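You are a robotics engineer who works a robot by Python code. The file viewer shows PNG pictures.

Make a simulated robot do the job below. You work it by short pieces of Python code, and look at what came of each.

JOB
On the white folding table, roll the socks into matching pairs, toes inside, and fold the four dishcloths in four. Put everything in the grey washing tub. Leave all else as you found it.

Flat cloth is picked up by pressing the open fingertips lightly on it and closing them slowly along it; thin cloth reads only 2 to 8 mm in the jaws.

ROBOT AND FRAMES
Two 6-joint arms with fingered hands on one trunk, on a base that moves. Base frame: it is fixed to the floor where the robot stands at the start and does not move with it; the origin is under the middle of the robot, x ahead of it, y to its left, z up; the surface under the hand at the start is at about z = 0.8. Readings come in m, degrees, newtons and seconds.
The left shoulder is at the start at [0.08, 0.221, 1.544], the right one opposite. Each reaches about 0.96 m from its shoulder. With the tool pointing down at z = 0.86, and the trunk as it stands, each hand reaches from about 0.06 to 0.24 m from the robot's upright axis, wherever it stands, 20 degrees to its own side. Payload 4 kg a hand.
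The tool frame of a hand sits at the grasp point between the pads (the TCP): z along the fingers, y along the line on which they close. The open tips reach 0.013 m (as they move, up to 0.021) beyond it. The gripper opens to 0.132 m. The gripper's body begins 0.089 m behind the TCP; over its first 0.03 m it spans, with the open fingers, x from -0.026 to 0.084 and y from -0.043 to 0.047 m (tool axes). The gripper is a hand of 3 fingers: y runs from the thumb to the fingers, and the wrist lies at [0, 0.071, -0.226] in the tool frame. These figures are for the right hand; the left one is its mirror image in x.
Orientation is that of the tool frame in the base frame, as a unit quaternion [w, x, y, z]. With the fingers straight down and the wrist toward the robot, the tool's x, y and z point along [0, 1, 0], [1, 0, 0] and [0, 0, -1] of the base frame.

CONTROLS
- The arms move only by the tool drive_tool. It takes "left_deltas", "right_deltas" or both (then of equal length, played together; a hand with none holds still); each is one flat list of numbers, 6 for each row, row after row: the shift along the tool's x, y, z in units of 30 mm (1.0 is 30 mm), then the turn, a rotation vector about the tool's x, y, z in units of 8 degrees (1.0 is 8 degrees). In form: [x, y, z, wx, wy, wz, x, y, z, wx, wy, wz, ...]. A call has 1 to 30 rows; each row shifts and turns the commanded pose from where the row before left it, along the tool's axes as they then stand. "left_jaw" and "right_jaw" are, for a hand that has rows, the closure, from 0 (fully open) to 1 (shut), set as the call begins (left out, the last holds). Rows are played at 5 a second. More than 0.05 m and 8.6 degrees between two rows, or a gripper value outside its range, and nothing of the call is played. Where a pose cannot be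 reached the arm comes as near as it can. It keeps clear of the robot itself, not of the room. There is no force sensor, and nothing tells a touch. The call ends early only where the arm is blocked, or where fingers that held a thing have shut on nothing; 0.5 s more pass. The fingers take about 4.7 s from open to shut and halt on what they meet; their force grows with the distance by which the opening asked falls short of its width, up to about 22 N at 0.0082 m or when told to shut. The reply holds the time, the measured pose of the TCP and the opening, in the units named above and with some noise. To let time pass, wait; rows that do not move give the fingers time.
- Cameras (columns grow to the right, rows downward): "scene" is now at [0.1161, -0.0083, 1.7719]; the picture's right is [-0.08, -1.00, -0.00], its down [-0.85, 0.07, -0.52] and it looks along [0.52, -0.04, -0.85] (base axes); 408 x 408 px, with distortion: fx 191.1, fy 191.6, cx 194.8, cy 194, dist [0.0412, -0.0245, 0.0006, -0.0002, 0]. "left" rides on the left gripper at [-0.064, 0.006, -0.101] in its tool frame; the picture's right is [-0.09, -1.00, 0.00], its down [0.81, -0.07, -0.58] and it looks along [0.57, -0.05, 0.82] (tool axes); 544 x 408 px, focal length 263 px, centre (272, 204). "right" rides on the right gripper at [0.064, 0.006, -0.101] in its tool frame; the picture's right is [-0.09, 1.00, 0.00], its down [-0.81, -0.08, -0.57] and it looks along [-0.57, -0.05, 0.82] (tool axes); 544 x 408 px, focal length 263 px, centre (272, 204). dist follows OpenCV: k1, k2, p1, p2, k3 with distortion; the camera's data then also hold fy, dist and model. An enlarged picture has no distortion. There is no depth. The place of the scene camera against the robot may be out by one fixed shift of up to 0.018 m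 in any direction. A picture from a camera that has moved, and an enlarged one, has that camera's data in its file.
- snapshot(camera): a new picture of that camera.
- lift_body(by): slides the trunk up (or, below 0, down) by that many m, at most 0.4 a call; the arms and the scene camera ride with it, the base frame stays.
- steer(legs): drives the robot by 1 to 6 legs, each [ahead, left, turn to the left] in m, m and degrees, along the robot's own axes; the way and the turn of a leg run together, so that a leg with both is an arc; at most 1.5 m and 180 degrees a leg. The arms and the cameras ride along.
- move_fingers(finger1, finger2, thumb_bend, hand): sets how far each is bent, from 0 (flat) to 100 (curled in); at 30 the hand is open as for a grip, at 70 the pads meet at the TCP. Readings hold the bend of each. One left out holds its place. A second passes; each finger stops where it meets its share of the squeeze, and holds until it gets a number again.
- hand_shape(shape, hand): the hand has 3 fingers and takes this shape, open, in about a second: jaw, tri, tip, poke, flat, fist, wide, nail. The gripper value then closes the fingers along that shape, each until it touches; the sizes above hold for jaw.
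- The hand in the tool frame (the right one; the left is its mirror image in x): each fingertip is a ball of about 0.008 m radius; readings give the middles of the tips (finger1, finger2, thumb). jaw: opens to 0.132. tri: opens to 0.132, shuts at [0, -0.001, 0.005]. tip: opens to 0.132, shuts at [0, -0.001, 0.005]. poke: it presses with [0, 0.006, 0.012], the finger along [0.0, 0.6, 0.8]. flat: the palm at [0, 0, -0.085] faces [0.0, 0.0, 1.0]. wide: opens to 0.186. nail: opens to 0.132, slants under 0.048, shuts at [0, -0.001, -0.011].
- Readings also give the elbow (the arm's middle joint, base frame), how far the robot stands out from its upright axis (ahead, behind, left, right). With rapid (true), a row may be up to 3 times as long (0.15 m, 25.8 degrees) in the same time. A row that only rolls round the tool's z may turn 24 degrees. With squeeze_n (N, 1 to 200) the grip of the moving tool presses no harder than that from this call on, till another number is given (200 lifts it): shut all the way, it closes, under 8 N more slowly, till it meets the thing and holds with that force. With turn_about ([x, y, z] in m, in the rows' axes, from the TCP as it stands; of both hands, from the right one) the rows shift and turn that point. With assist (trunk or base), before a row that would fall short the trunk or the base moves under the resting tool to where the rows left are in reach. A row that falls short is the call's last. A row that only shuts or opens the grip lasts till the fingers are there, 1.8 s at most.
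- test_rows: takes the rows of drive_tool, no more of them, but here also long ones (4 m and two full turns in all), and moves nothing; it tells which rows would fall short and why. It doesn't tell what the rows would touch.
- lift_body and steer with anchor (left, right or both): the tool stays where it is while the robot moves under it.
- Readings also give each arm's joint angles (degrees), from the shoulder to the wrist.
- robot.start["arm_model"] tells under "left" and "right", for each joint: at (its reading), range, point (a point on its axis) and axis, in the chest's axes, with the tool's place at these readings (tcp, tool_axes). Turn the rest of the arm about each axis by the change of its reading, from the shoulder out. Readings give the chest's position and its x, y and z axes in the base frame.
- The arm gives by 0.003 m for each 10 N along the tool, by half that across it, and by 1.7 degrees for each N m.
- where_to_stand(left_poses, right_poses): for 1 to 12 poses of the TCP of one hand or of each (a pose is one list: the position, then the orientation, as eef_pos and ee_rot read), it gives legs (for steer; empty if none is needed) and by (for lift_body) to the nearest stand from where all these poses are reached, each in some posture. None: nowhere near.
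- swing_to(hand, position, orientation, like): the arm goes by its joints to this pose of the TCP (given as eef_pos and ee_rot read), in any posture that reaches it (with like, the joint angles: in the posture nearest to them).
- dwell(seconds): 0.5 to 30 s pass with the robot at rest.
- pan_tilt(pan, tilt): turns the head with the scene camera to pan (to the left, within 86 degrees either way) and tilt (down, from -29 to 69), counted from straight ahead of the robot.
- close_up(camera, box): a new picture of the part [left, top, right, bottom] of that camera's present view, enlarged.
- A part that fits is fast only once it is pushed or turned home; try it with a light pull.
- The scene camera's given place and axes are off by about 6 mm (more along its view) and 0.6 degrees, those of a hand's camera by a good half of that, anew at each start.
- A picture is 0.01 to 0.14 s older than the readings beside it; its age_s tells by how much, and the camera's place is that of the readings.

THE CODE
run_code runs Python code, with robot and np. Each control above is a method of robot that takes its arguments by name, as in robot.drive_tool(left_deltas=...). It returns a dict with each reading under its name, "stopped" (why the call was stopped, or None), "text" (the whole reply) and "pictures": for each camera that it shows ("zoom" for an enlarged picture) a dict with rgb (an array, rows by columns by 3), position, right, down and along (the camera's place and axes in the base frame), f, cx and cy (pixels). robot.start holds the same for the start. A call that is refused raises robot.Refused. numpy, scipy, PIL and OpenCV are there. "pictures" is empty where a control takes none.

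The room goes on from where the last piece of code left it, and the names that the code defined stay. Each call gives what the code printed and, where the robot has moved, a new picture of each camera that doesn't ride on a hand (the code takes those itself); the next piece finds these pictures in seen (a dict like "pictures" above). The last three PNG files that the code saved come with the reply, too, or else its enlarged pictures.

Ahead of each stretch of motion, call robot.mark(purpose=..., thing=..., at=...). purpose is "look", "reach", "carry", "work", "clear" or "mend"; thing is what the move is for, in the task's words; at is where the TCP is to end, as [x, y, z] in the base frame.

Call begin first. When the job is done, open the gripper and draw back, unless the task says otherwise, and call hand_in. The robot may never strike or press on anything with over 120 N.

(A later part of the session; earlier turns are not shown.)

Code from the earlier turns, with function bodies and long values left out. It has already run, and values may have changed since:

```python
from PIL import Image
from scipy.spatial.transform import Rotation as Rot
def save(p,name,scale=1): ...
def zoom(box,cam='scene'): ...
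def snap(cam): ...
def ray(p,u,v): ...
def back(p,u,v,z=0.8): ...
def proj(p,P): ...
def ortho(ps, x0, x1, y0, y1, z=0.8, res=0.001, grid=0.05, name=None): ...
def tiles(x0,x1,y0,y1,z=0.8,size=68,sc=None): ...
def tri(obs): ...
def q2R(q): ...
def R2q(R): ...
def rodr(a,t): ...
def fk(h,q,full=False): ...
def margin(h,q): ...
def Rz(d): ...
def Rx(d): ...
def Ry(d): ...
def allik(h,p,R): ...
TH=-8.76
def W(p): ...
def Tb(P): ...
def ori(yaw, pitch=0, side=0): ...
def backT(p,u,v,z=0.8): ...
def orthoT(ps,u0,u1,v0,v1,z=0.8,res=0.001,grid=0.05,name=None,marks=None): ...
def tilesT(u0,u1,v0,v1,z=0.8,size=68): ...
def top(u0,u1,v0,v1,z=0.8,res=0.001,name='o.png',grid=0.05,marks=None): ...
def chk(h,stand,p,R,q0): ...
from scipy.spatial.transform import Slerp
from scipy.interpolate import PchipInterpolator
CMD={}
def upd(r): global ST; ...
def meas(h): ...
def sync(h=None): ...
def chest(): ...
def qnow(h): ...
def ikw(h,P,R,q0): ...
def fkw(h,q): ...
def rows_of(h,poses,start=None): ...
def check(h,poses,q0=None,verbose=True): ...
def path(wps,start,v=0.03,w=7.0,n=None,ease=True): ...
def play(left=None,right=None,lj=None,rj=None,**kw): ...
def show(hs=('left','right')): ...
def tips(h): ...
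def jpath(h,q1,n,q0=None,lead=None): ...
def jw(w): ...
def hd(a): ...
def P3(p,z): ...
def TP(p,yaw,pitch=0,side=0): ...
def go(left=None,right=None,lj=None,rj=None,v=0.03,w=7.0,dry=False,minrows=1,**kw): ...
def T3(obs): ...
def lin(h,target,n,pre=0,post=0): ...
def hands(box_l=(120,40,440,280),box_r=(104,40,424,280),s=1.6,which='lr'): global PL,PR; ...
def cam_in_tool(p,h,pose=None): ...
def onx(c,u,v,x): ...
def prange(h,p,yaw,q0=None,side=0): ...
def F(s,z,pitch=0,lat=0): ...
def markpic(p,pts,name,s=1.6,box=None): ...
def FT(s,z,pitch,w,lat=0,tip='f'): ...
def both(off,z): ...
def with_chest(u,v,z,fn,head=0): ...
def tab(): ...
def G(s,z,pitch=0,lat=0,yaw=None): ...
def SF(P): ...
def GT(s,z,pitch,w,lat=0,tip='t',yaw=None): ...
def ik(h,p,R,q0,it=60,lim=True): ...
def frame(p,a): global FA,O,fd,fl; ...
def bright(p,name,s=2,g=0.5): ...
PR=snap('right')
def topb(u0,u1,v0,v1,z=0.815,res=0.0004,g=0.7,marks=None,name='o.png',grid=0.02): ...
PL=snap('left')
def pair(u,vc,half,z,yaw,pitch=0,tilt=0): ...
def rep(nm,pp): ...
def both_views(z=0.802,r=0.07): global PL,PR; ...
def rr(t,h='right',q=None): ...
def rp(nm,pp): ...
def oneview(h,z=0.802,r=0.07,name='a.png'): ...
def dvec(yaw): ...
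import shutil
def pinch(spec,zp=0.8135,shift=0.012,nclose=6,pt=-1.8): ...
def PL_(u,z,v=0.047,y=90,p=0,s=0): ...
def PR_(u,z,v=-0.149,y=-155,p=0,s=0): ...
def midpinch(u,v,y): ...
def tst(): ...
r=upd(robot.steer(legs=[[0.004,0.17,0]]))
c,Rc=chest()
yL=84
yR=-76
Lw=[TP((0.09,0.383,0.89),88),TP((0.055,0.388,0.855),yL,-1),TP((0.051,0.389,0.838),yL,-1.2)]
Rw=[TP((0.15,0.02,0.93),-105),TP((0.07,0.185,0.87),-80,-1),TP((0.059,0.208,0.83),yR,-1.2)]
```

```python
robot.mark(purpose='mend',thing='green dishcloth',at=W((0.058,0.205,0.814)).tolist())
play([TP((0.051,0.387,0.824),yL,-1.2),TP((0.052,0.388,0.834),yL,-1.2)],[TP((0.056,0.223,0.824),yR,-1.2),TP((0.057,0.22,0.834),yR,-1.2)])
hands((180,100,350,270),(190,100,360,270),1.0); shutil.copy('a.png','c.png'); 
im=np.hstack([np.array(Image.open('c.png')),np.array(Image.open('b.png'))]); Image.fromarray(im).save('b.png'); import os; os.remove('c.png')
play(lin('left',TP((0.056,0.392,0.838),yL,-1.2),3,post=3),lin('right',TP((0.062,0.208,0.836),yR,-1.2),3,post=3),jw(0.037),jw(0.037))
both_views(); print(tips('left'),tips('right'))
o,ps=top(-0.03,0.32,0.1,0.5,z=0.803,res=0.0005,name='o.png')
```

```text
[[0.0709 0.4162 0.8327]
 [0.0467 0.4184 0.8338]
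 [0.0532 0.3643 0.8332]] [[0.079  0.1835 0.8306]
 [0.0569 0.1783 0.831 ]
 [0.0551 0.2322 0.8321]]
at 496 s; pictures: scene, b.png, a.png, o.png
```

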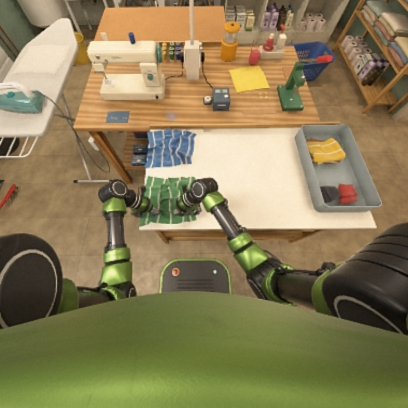

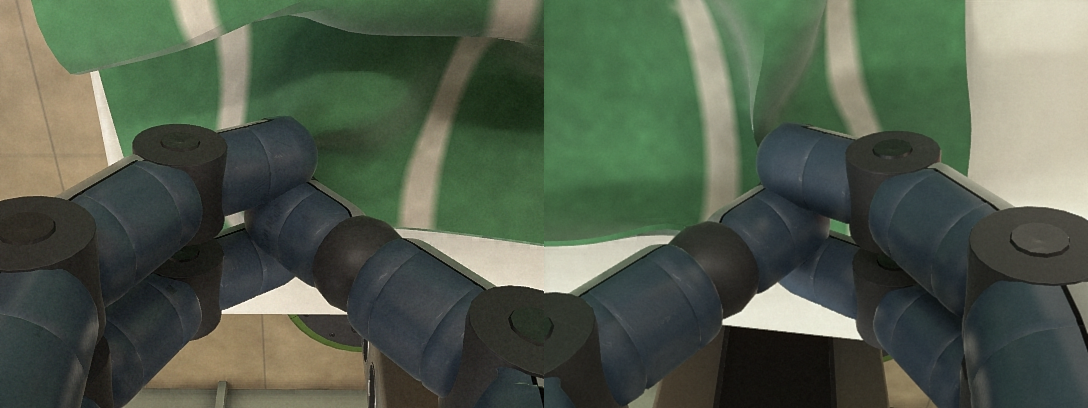

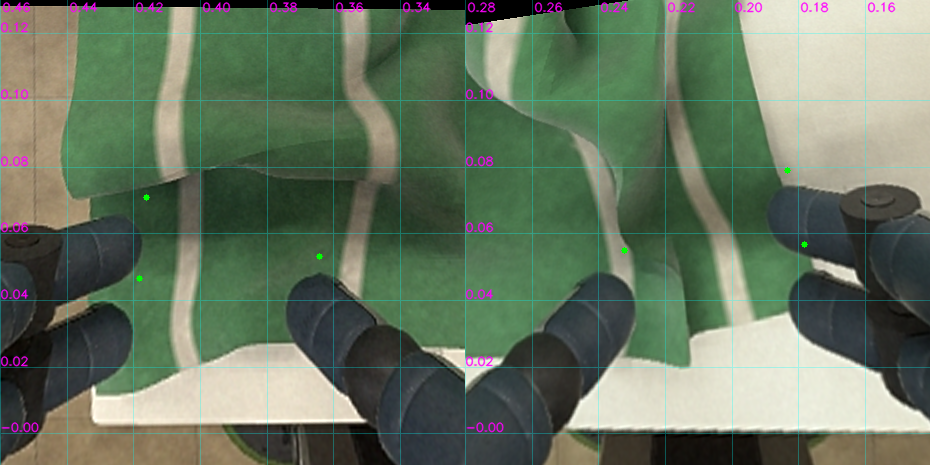

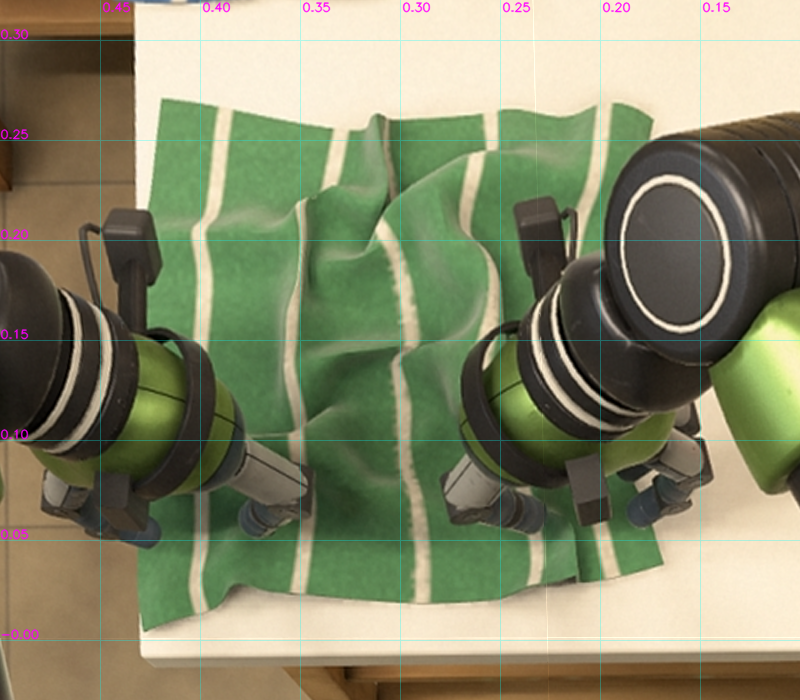

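```python
yL=89; yR=-76
play([TP((0.05,0.386,0.835),87,-1.2),TP((0.046,0.382,0.831),yL,-1.2),TP((0.046,0.382,0.827),yL,-1.2)],[TP((0.058,0.215,0.836),yR,-1.2),TP((0.056,0.22,0.834),yR,-1.2),TP((0.056,0.22,0.828),yR,-1.2)],rj=jw(0.028))
a=[[TP((0.046,0.382,z),yL,-1.2) for z in (0.821,0.8155,0.8135,0.8135)],[TP((0.056,0.22,z),yR,-1.2) for z in (0.821,0.8155,0.8135,0.8135)]]
play(*a); show()
hands((150,80,380,290),(160,80,390,290),1.4)
```

```text
left T [0.046  0.3811 0.8151] err mm [ 0.  -0.9  1.6] deg [ 0. -0. -0.] w 0.0365 bend [59.0, 59.0, 59.0] q [ 10. -14. 105.  38. -97.  82.]
right T [0.0556 0.2184 0.8151] err mm [-0.4 -1.6  1.6] deg [0.4 0.2 0.1] w 0.0285 bend [62.0, 62.0, 61.0] q [-33.  -3.  94.  38. -79. 105.]
at 499 s; pictures: scene, a.png, b.png
```

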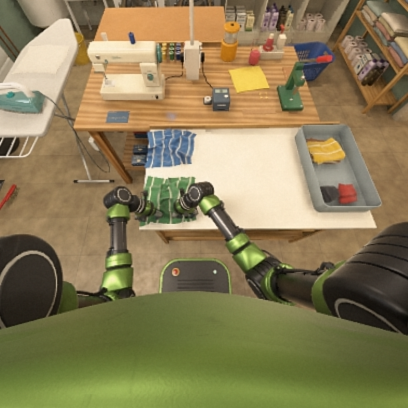

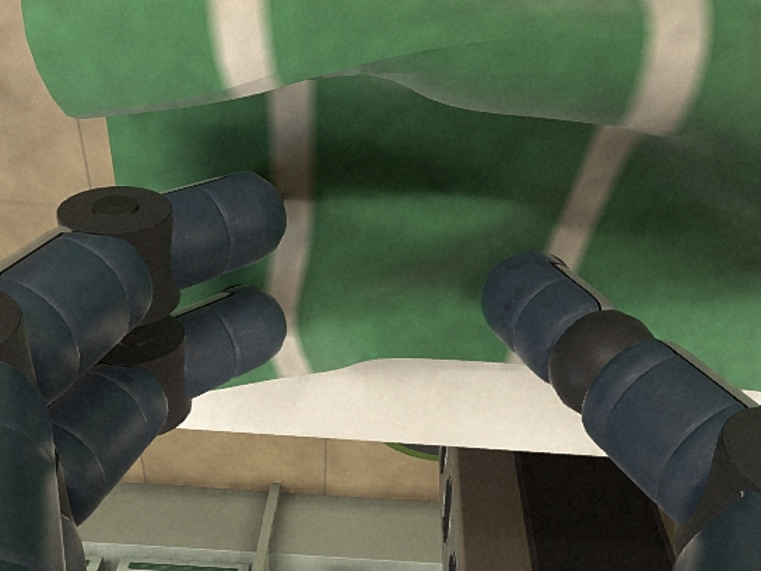

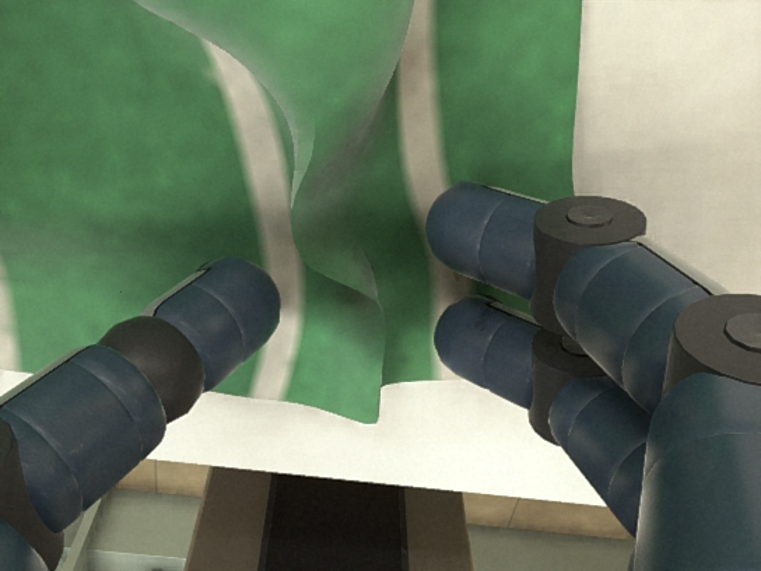

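```python
play(lin('left',TP((0.046,0.374,0.8135),yL,-1.2),6,post=2),lin('right',TP((0.055,0.224,0.8135),yR,-1.2),6,post=2),1,1); show()
hands((150,80,380,290),(160,80,390,290),1.4)
```

```text
left T [0.0462 0.3721 0.8155] err mm [ 0.2 -1.9  2. ] deg [ 0.2 -0.  -0. ] w 0.0 bend [72.0, 72.0, 69.0] q [  8. -15. 105.  39. -96.  83.]
right T [0.0546 0.223  0.8142] err mm [-0.4 -1.   0.7] deg [0.5 0.3 0.1] w 0.0 bend [74.0, 73.0, 67.0] q [-34.  -2.  93.  37. -78. 106.]
at 501 s; pictures: scene, a.png, b.png
```

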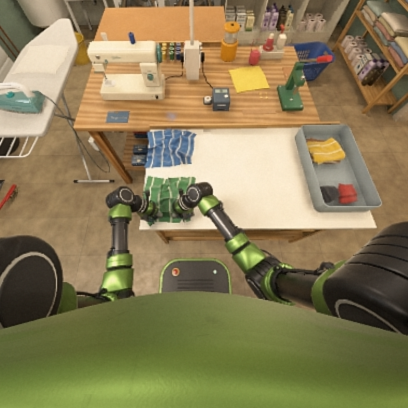

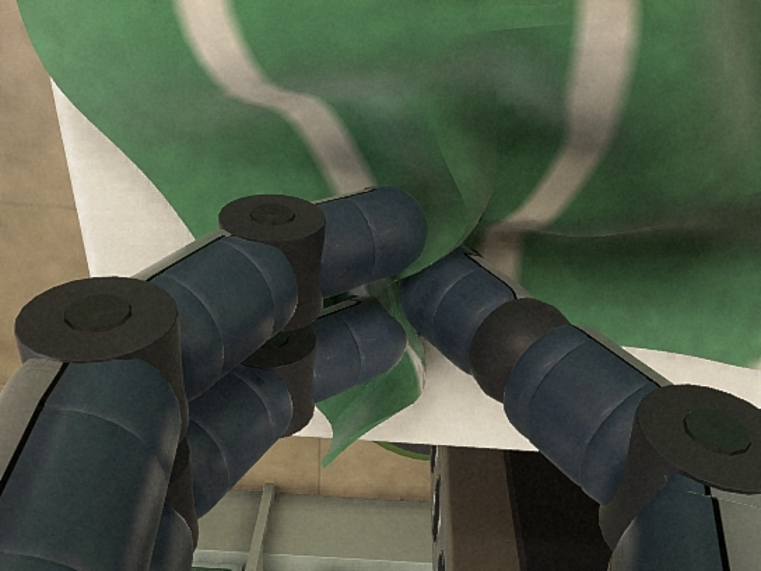

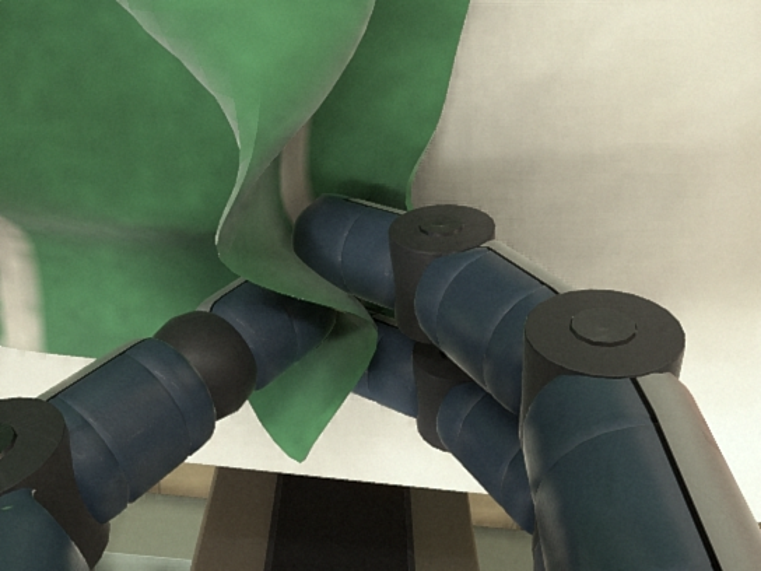

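```python
for (u,vc,z,y,p,t) in [(0.10,0.17,1.075,100,10,0),(0.10,0.17,1.075,104,10,3),(0.09,0.17,1.075,104,12,3),(0.10,0.15,1.075,104,10,3),(0.16,0.15,1.03,100,6,0),(0.28,0.15,0.90,92,0,-3)]:
    rp(str((u,vc,z,y,p,t)),pair(u,vc,0.074,z,y,p,t))
```

```text
(0.1, 0.17, 1.075, 100, 10, 0) | [  -9    2  132   49 -106  135] m9  | [  -6    1  132   51 -107  133] m7 
(0.1, 0.17, 1.075, 104, 10, 3) | [ -10   -1  135   44 -101  135] m12  | [  -7   -1  135   46 -103  134] m11 
(0.09, 0.17, 1.075, 104, 12, 3) | [  -9   -3  136   46 -100  135] m10  | [  -6   -3  137   48 -102  133] m10 
(0.1, 0.15, 1.075, 104, 10, 3) | [-14   0 134  42 -99 137] m12  | [  -3   -1  135   48 -105  132] m10 
(0.16, 0.15, 1.03, 100, 6, 0) | [ -12    8  117   42 -100  129] m15  | [  -4    7  118   46 -105  125] m10 
(0.28, 0.15, 0.9, 92, 0, -3) | [-11  25  71  39 -89 106] m26  | [ -5  24  73  40 -93 102] m22
at 501 s; pictures: none, as the robot has not moved
```

```python
robot.mark(purpose='work',thing='fold the green dishcloth',at=W((0.10,0.234,1.075)).tolist())
def pw(*a): return pair(*a)
seq=[(TP((0.047,0.372,0.835),90,-1),TP((0.055,0.223,0.835),-78,-1)),
     pair(0.06,0.285,0.0745,0.92,92,2,0),pair(0.085,0.22,0.0745,1.02,98,7,1),pair(0.10,0.16,0.0745,1.075,101,9,2)]
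go([s[0] for s in seq],[s[1] for s in seq],v=0.024)
robot.dwell(seconds=0.6)
show()
hands(None,None,1.6,'lr')
Z=zoom((150,140,250,240),'scene'); save(Z,'o.png',1.8)
```

```text
left T [0.0996 0.2329 1.0753] err mm [-0.4 -1.6  0.3] deg [-0.1 -0.  -0.2] w 0.0 bend [73.0, 72.0, 69.0] q [ -12.    0.  134.   44. -103.  136.]
right T [0.0989 0.0829 1.0741] err mm [-1.1 -2.6 -0.9] deg [-0.  -0.1  0.1] w 0.0 bend [74.0, 73.0, 67.0] q [  -5.   -0.  135.   49. -107.  132.]
at 507 s; pictures: scene, a.png, b.png, o.png
```

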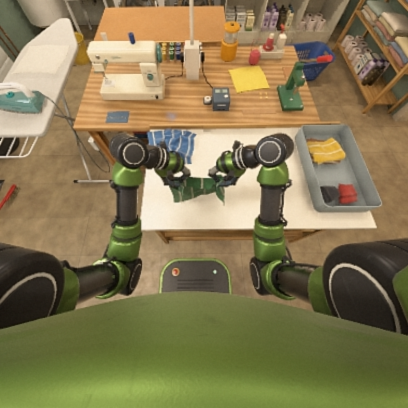

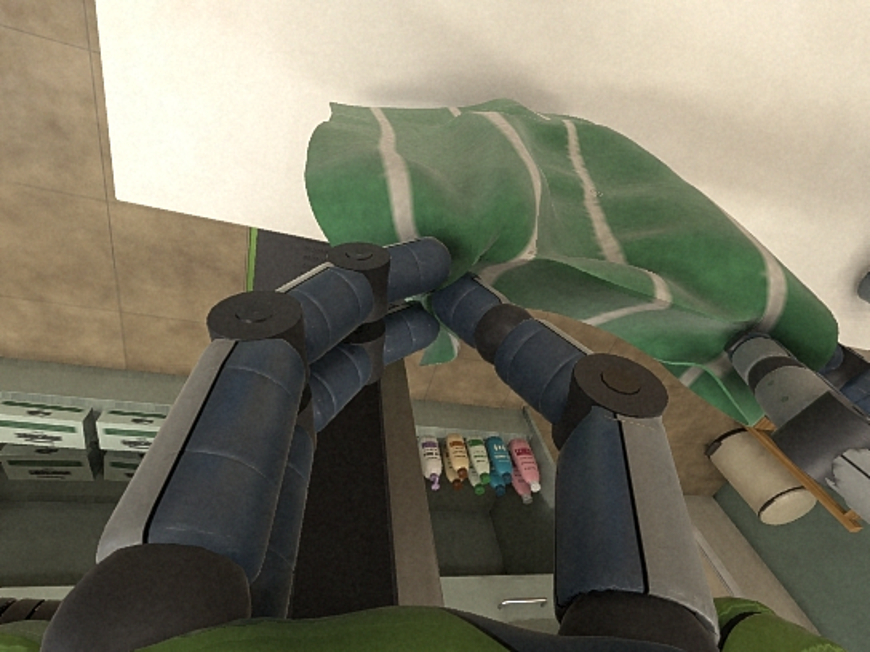

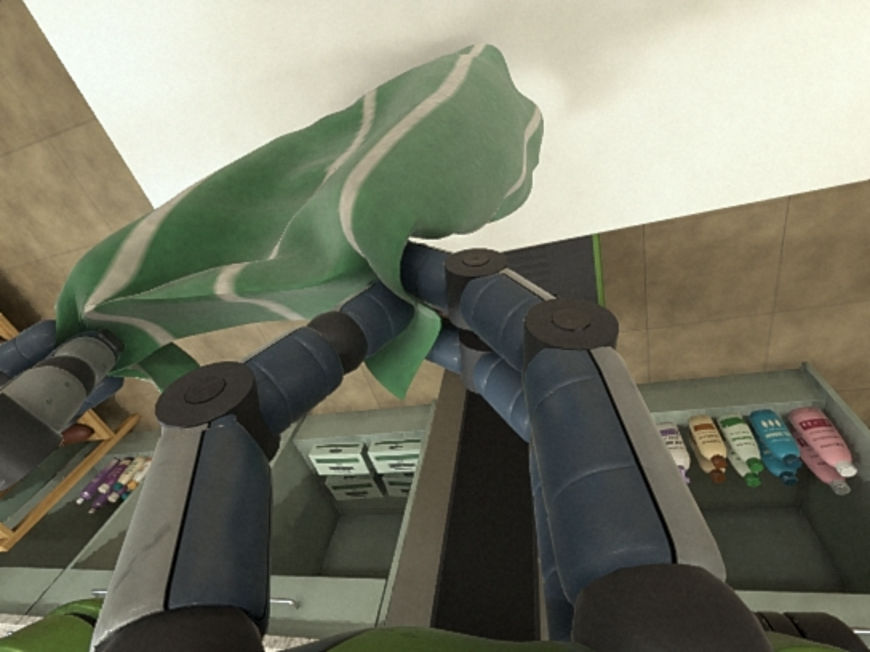

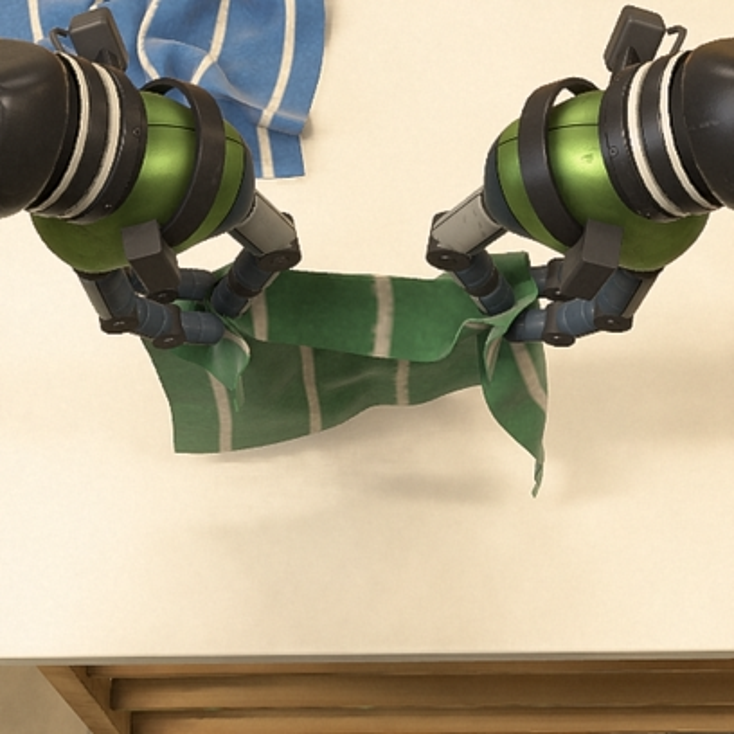

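```python
print(T3([(PL,330/1.6,102/1.6),(Z,175/1.8,452/1.8)]))
print(T3([(PR,540/1.6,115/1.6),(Z,535/1.8,496/1.8)]))
print(T3([(PR,485/1.6,45/1.6),(Z,490/1.8,385/1.8)]))
for (u,v,z,y,p,s) in [(0.10,0.09,1.07,-80,10,0),(0.10,0.11,1.07,-80,12,-6),(0.10,0.11,1.07,-72,12,-10),(0.10,0.11,1.055,-75,8,-10),(0.13,0.11,1.04,-75,5,-8),(0.10,0.13,1.06,-75,5,-10)]:
    print((u,v,z,y,p,s),rr(TP((u,v,z),y,p,s)),rr(TP((u,v+0.149,z),96,8,2),'left'))
```

```text
(array([0.1166, 0.2762, 0.8346]), array([1.1, 1.1]))
(array([0.1018, 0.041 , 0.7937]), array([0.2, 0.2]))
(array([0.1595, 0.0715, 0.8419]), array([2., 2.]))
(0.1, 0.09, 1.07, -80, 10, 0) [  -4    6  126   61 -115  122] m0 X0.027 [ -11    2  132   47 -107  131] m8 
(0.1, 0.11, 1.07, -80, 12, -6) [  -6    2  129   59 -113  118] m2  [  -7    1  132   49 -109  130] m6 
(0.1, 0.11, 1.07, -72, 12, -10) [  -5    2  128   62 -115  111] m0 X0.002 [  -7    1  132   49 -109  130] m6 
(0.1, 0.11, 1.055, -75, 8, -10) [  -8    1  129   55 -113  110] m2  [  -7    0  131   48 -107  127] m8 
(0.13, 0.11, 1.04, -75, 5, -8) [  -9    5  122   51 -113  109] m1  [  -6    3  124   48 -105  124] m10 
(0.1, 0.13, 1.06, -75, 5, -10) [ -13    2  130   50 -112  113] m2  [  -4    0  131   50 -109  126] m5
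at 507 s; pictures: none, as the robot has not moved
```

```python
Lw=[TP((0.10,0.26,1.068),98,7,1),TP((0.10,0.285,1.055),94,5,2)]
Rw=[TP((0.10,0.111,1.062),-88,8,-5),TP((0.10,0.136,1.048),-76,3,-9)]
go(Lw,Rw,v=0.012,w=4)
show()
hands(None,None,1.6,'lr')
Z=zoom((135,140,235,240),'scene'); save(Z,'o.png',1.8)
```

```text
left T [0.0997 0.2839 1.0547] err mm [-0.3 -1.1 -0.3] deg [ 0.1  0.2 -0.3] w 0.0 bend [73.0, 72.0, 69.0] q [  -4.    0.  132.   48. -112.  125.]
right T [0.099  0.1336 1.0472] err mm [-1.  -2.4 -0.8] deg [ 0.1  0.3 -0.1] w 0.0 bend [74.0, 73.0, 67.0] q [ -16.    1.  129.   46. -111.  113.]
at 511 s; pictures: scene, a.png, b.png, o.png
```

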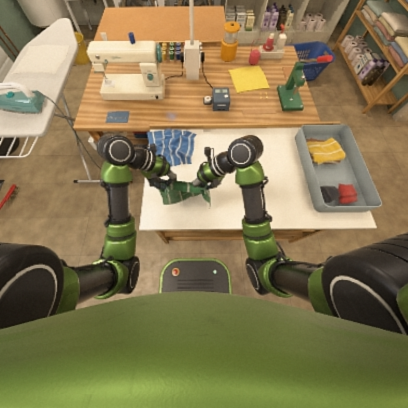

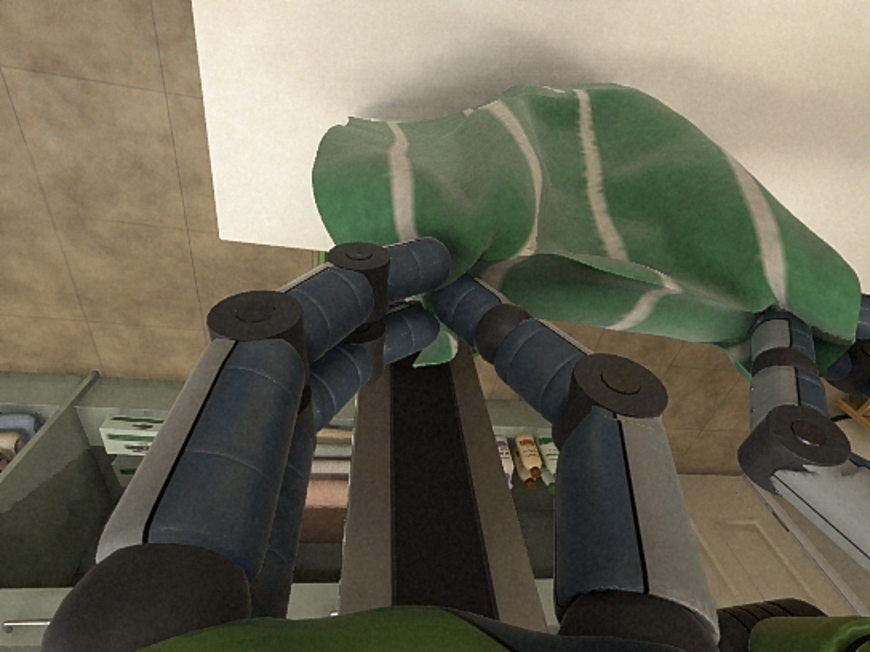

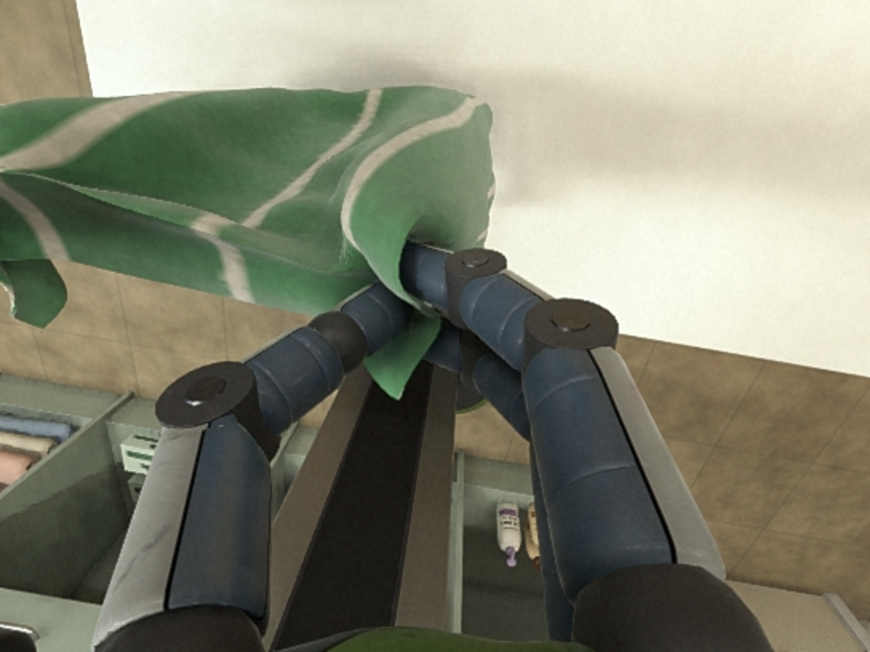

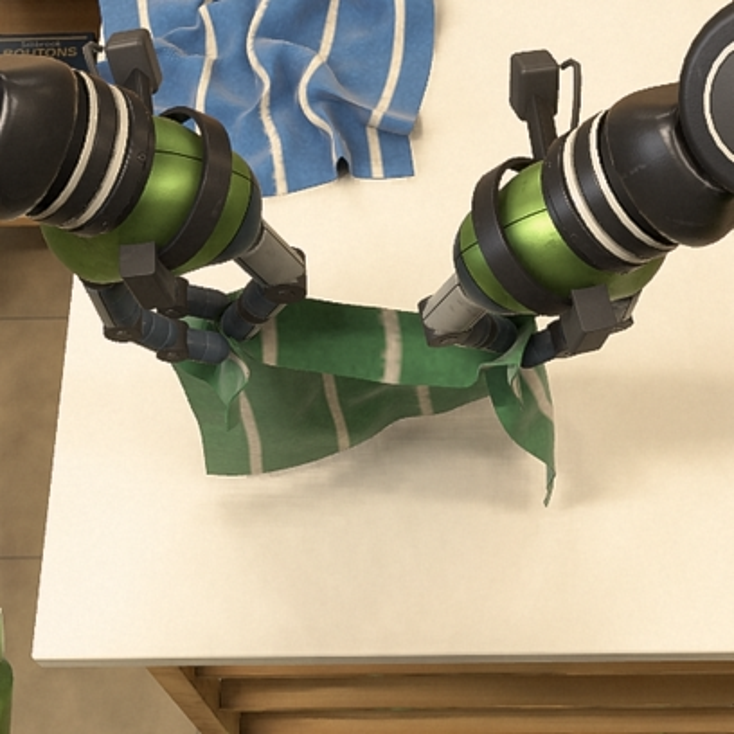

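```python
def gp(u,z,vc=0.21,yl=91,yr=-80,pl=2,pr=0,s=-3,dz=0): return TP((u,vc+0.0745,z),yl,pl,s),TP((u,vc-0.0745,z+dz),yr,pr,-s)
seq=[gp(0.145,1.03,yl=93,yr=-77,pl=5,pr=3,s=2,dz=-0.002),gp(0.195,0.995,pl=3,yr=-78,s=0),gp(0.24,0.95,pl=0,s=-2),gp(0.27,0.91,pl=0)]
go([s[0] for s in seq],[s[1] for s in seq],v=0.02)
show()
hands(None,None,1.6,'lr')
o,ps=top(0.03,0.42,0.0,0.42,z=0.803,res=0.0006,name='o.png')
```

```text
left T [0.2694 0.2833 0.9103] err mm [-0.6 -1.2  0.3] deg [-0.  -0.1  0. ] w 0.0 bend [73.0, 72.0, 69.0] q [ -5.  21.  79.  40. -96. 103.]
right T [0.2691 0.1341 0.9097] err mm [-0.9 -1.4 -0.3] deg [ 0.3  0.1 -0. ] w 0.0 bend [74.0, 73.0, 67.0] q [-12.  25.  73.  41. -97.  98.]
at 515 s; pictures: scene, a.png, b.png, o.png
```

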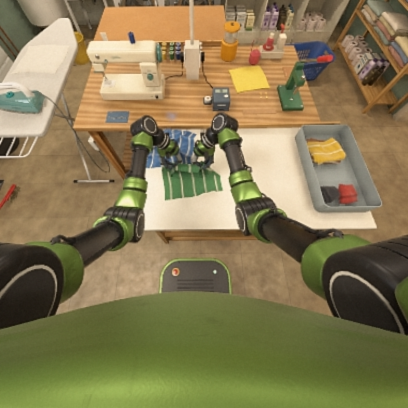

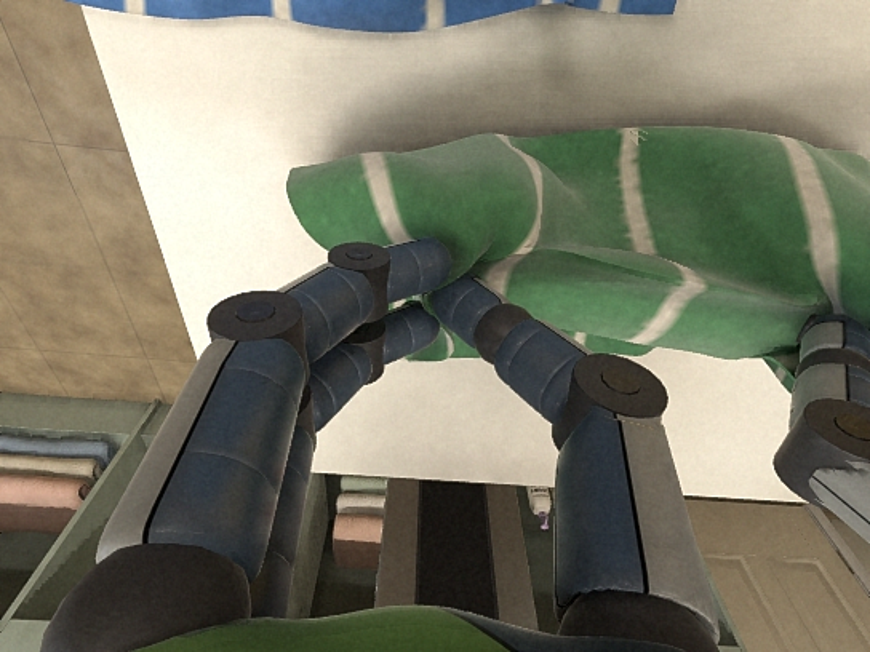

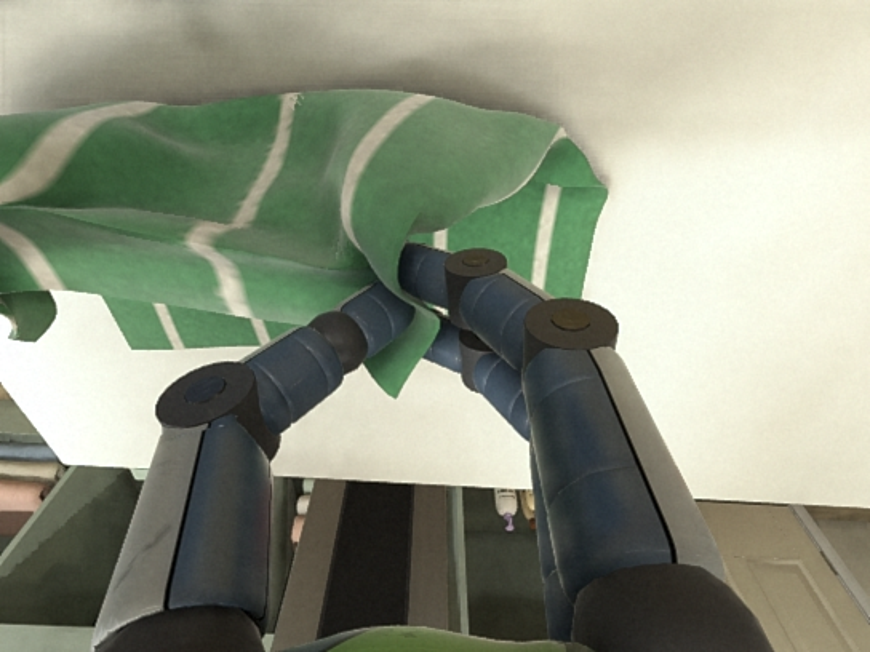

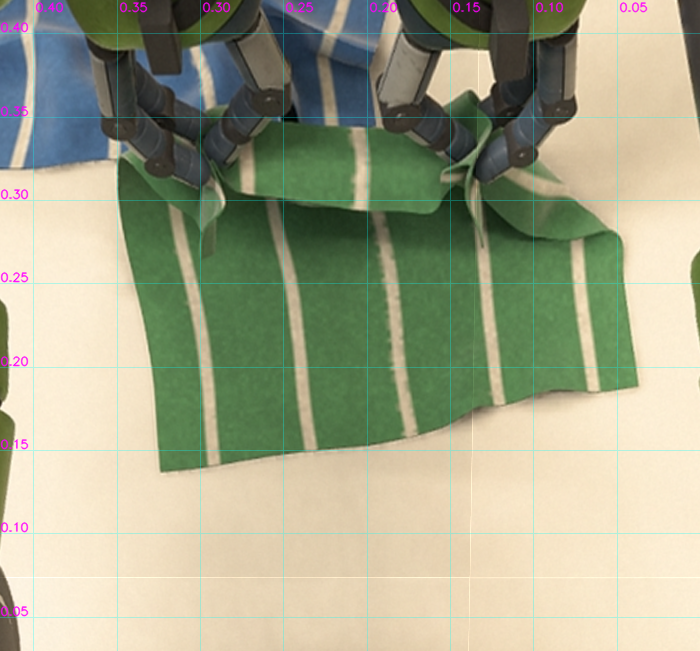

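```python
Lw=[TP((0.272,0.283,0.905),96,0,-2),TP((0.235,0.274,0.897),99,0,-3),TP((0.195,0.264,0.872),100,0,-4),TP((0.177,0.259,0.846),100,0,-4)]
Rw=[TP((0.303,0.137,0.898),-79,0,2),TP((0.265,0.128,0.895),-79,0,3),TP((0.225,0.118,0.872),-79,0,4),TP((0.207,0.113,0.846),-79,0,4)]
robot.mark(purpose='work',thing='fold the green dishcloth',at=W((0.177,0.259,0.83)).tolist())
n=13
pl=path(Lw,CMD['left'],n=n); pr=path(Rw,CMD['right'],n=n)
# keep both hands in step: parametrize by waypoint index
def synced(Lw,Rw,n,ease=True):
    out=[]
    seg=[max(np.linalg.norm(([CMD['left']]+Lw)[i+1][0]-([CMD['left']]+Lw)[i][0]),np.linalg.norm(([CMD['right']]+Rw)[i+1][0]-([CMD['right']]+Rw)[i][0])) for i in range(len(Lw))]
    s=np.r_[0,np.cumsum(seg)]; vv=np.ones(n); vv[0]=vv[-1]=0.5; t=np.minimum(np.cumsum(vv)/vv.sum()*s[-1],s[-1])
    for h,w in (('left',Lw),('right',Rw)):
        a=[CMD[h]]+w; f=PchipInterpolator(s,np.array([x[0] for x in a])); g=Slerp(s,Rot.from_matrix([x[1] for x in a]))
        out.append([(f(x),g(x).as_matrix()) for x in t])
    assert check('left',out[0],verbose=False) and check('right',out[1],verbose=False)
    return out
pl,pr=synced(Lw,Rw,11)
print([round(np.linalg.norm(a[0]-b[0]),3) for a,b in zip(pl,pr)])
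play(pl,pr)
show()
hands(None,None,1.6,'lr')
o,ps=top(0.03,0.42,0.0,0.42,z=0.803,res=0.0006,name='o.png')
```

```text
[np.float64(0.148), np.float64(0.149), np.float64(0.149), np.float64(0.149), np.float64(0.149), np.float64(0.149), np.float64(0.149), np.float64(0.149), np.float64(0.149), np.float64(0.149), np.float64(0.149)]
left T [0.1771 0.2581 0.8457] err mm [ 0.1 -0.9 -0.3] deg [-0.  -0.2  0.1] w 0.0 bend [73.0, 72.0, 69.0] q [ -9.   5.  90.  39. -84. 110.]
right T [0.2066 0.1114 0.8448] err mm [-0.4 -1.6 -1.2] deg [ 0.1  0.4 -0.2] w 0.0 bend [74.0, 73.0, 67.0] q [-11.  15.  77.  40. -94.  93.]
at 517 s; pictures: scene, a.png, b.png, o.png
```

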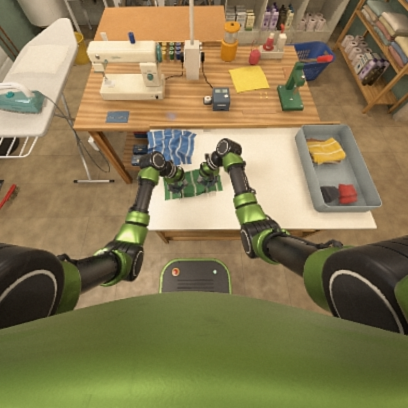

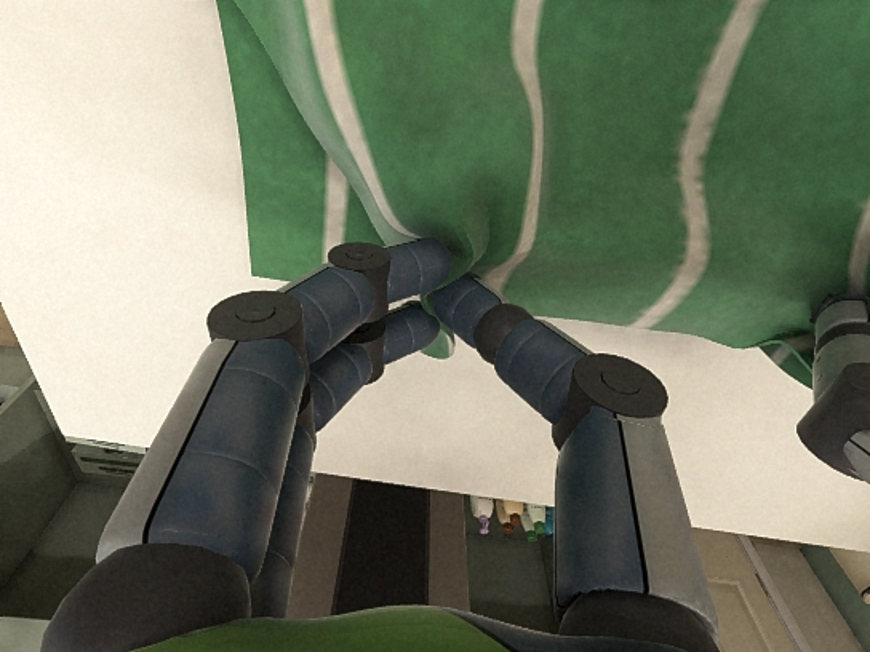

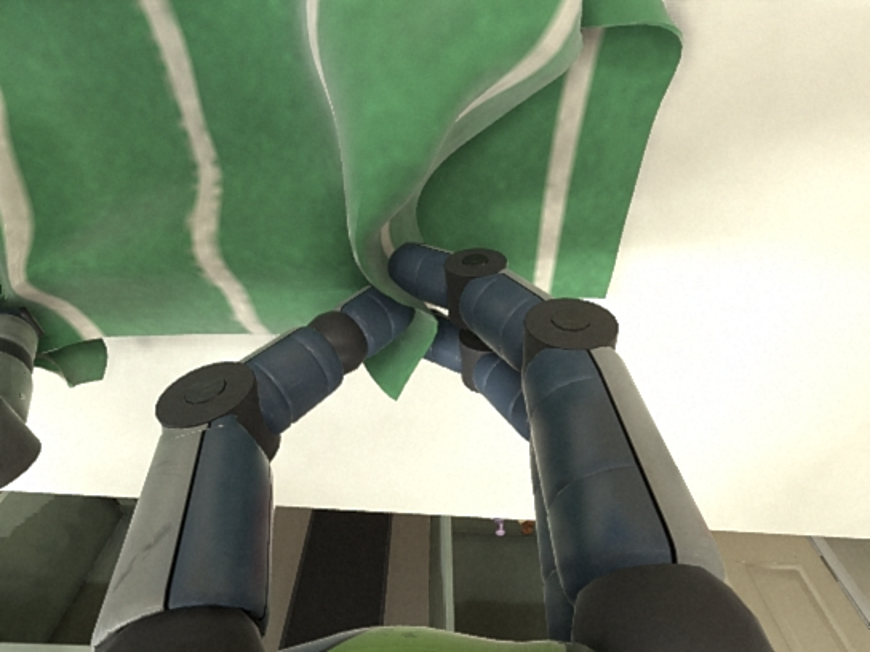

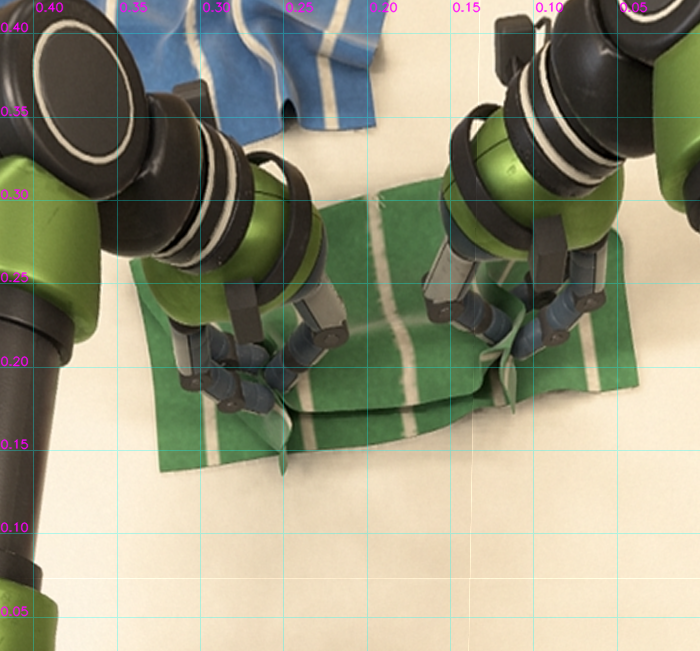

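```python
e1=np.array([0.985,0.17,0]); e2=np.array([0.17,-0.985,0]); L0=np.array([0.177,0.259,0]); R0=np.array([0.207,0.113,0])
def gq(d,z,p=0,s=0): return TP(L0+d*e2+[0,0,z],100,p,-s),TP(R0-d*e2+[0,0,z],-79,p,s)
seq=[gq(0.001,0.841,0,3),gq(0.005,0.836,0,2),gq(0.010,0.832,1,1),gq(0.014,0.828,2,0),gq(0.015,0.824,3,0),gq(0.015,0.824,3,0)]
play([s[0] for s in seq],[s[1] for s in seq])
show()
hands(None,None,1.6,'lr')
o,ps=top(0.1,0.36,0.0,0.38,z=0.803,res=0.0005,name='o.png')
```

```text
left T [0.1795 0.2434 0.8238] err mm [-0.  -0.8 -0.2] deg [-0.  -0.1  0.1] w 0.0 bend [73.0, 72.0, 69.0] q [-10.   4.  87.  41. -77. 106.]
right T [0.2036 0.1257 0.8241] err mm [-0.8 -2.1  0.1] deg [-0.3  0.2 -0.3] w 0.0 bend [74.0, 73.0, 67.0] q [-11.  13.  76.  43. -89.  89.]
at 520 s; pictures: scene, a.png, b.png, o.png
```

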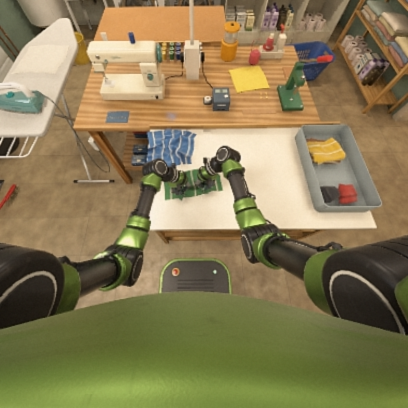

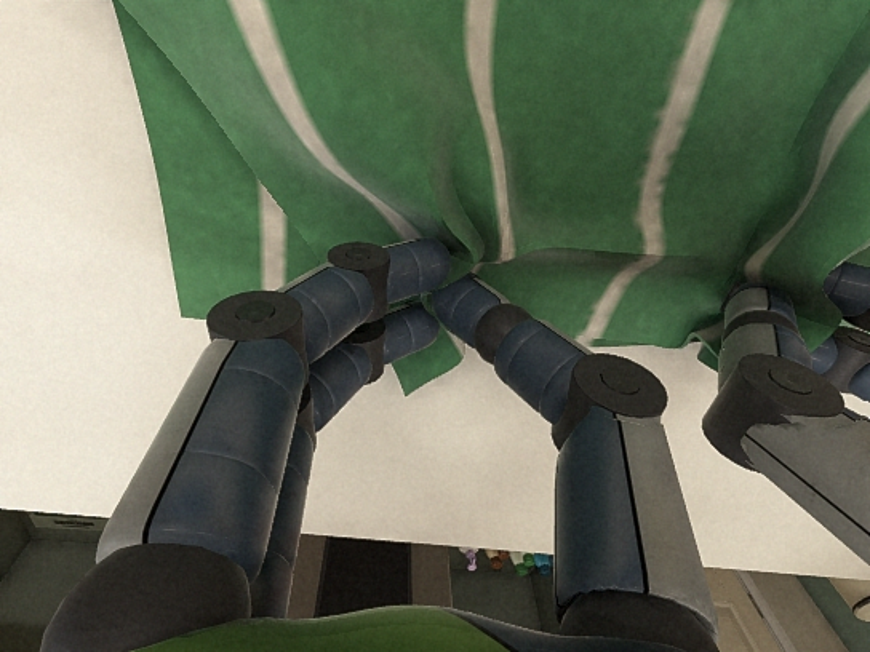

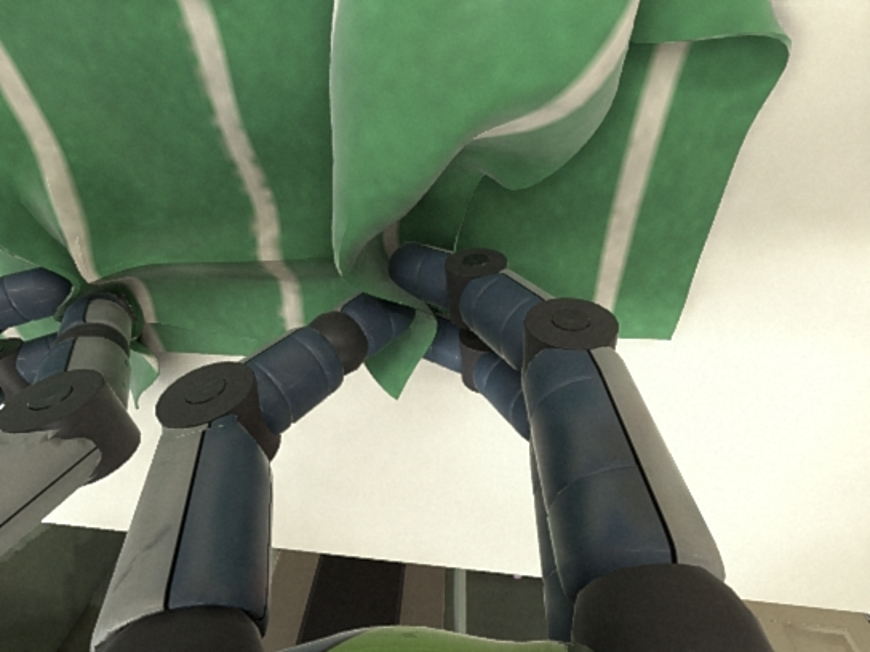

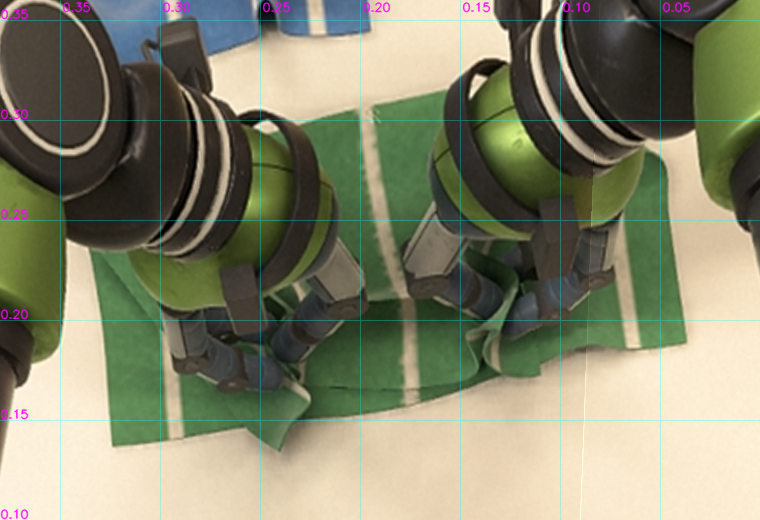

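```python
robot.mark(purpose='work',thing='smooth the corners of the green dishcloth',at=W((0.168,0.305,0.817)).tolist())
seq=[gq(0.015,0.821,9),gq(0.015,0.818,15),gq(0.015,0.8158,15),gq(0.015,0.8158,15)]
play([s[0] for s in seq],[s[1] for s in seq]); show()
for h in ('left','right'):
    upd(robot.move_fingers(thumb_bend=58,hand=h))
show(); print(tips('left'),tips('right'))
hands(None,None,1.6,'lr')
```

```text
left T [0.1796 0.2438 0.8162] err mm [ 0.  -0.4  0.4] deg [0.1 0.1 0.1] w 0.0 bend [73.0, 72.0, 69.0] q [ -4.   2.  84.  55. -76.  95.]
right T [0.2037 0.1259 0.8151] err mm [-0.7 -1.9 -0.7] deg [-0.2  0.4 -0.2] w 0.0 bend [74.0, 73.0, 67.0] q [ -6.  14.  69.  54. -90.  81.]
left T [0.1797 0.2438 0.8158] err mm [ 0.1 -0.4  0. ] deg [0.1 0.1 0.1] w 0.0069 bend [80.0, 80.0, 57.0] q [ -4.   2.  84.  55. -76.  95.]
right T [0.2036 0.1259 0.8149] err mm [-0.8 -1.9 -0.9] deg [-0.2  0.4 -0.2] w 0.0045 bend [81.0, 80.0, 57.0] q [ -6.  14.  69.  54. -90.  81.]
[[0.1939 0.2335 0.8237]
 [0.1699 0.2292 0.8227]
 [0.1844 0.214  0.8199]] [[0.2121 0.1427 0.8226]
 [0.1896 0.1357 0.823 ]
 [0.1985 0.1552 0.8193]]
at 523 s; pictures: scene, a.png, b.png
```

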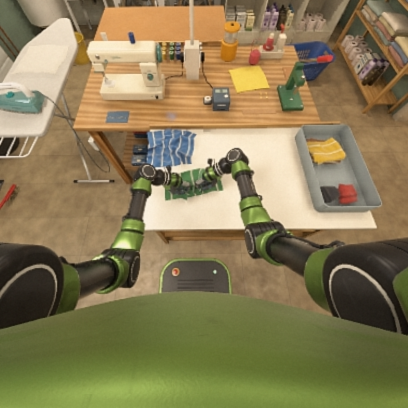

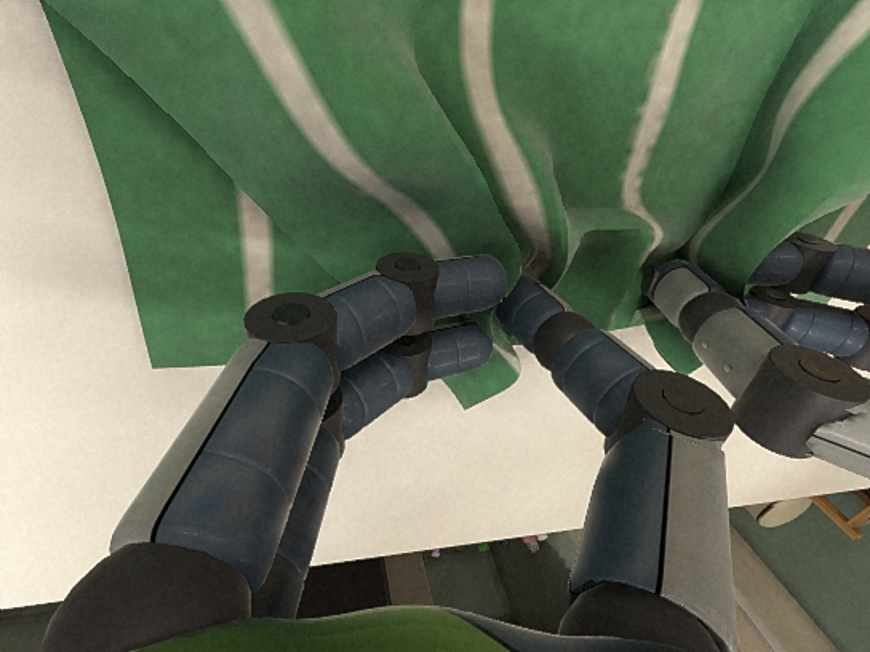

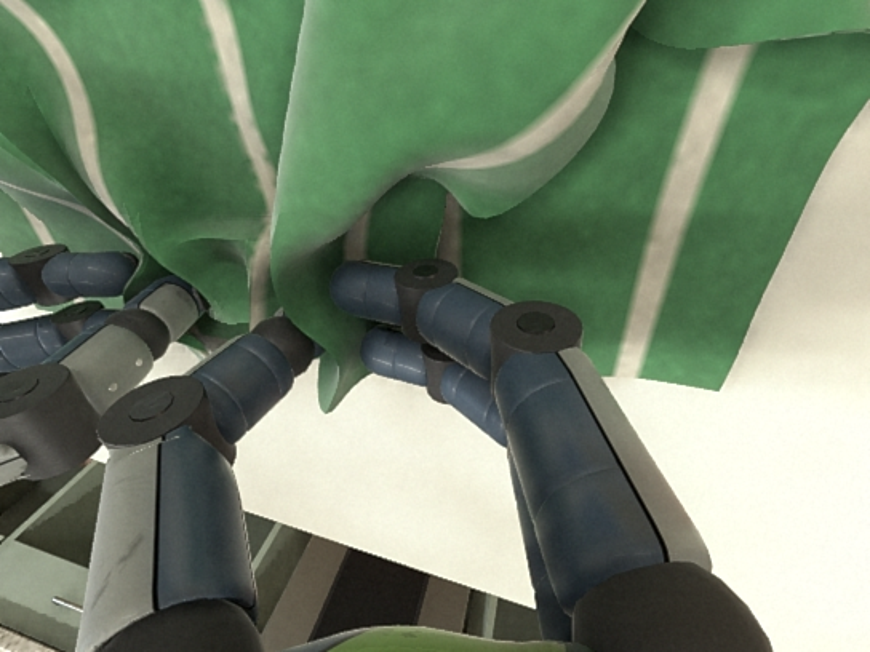

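```python
def gq2(dl,dr,z,p=15,zr=None): return TP(L0+dl*e2+[0,0,z],100,p),TP(R0-dr*e2+[0,0,z if zr is None else zr],-79,p)
s=gq2(0.011,0.018,0.823); play([s[0]],[s[1]])
for h in ('left','right'):
    upd(robot.move_fingers(finger1=71,finger2=71,hand=h))
show(); print(tips('left'),tips('right'))
both_views(z=0.805,r=0.06)
save(PR,'b.png',1.6)
```

```text
left T [0.1785 0.2478 0.8228] err mm [-0.3 -0.4 -0.2] deg [0.1 0.1 0.1] w 0.0228 bend [71.0, 71.0, 57.0] q [ -4.   2.  86.  55. -77.  96.]
right T [0.2037 0.1291 0.8219] err mm [-0.2 -1.6 -1.1] deg [-0.2  0.4 -0.2] w 0.0226 bend [71.0, 71.0, 57.0] q [ -6.  14.  71.  54. -91.  82.]
[[0.1892 0.2545 0.8175]
 [0.166  0.2506 0.8168]
 [0.1838 0.2177 0.8265]] [[0.216  0.1273 0.8162]
 [0.1932 0.1219 0.816 ]
 [0.1986 0.1585 0.8263]]
at 526 s; pictures: scene, a.png, b.png
```

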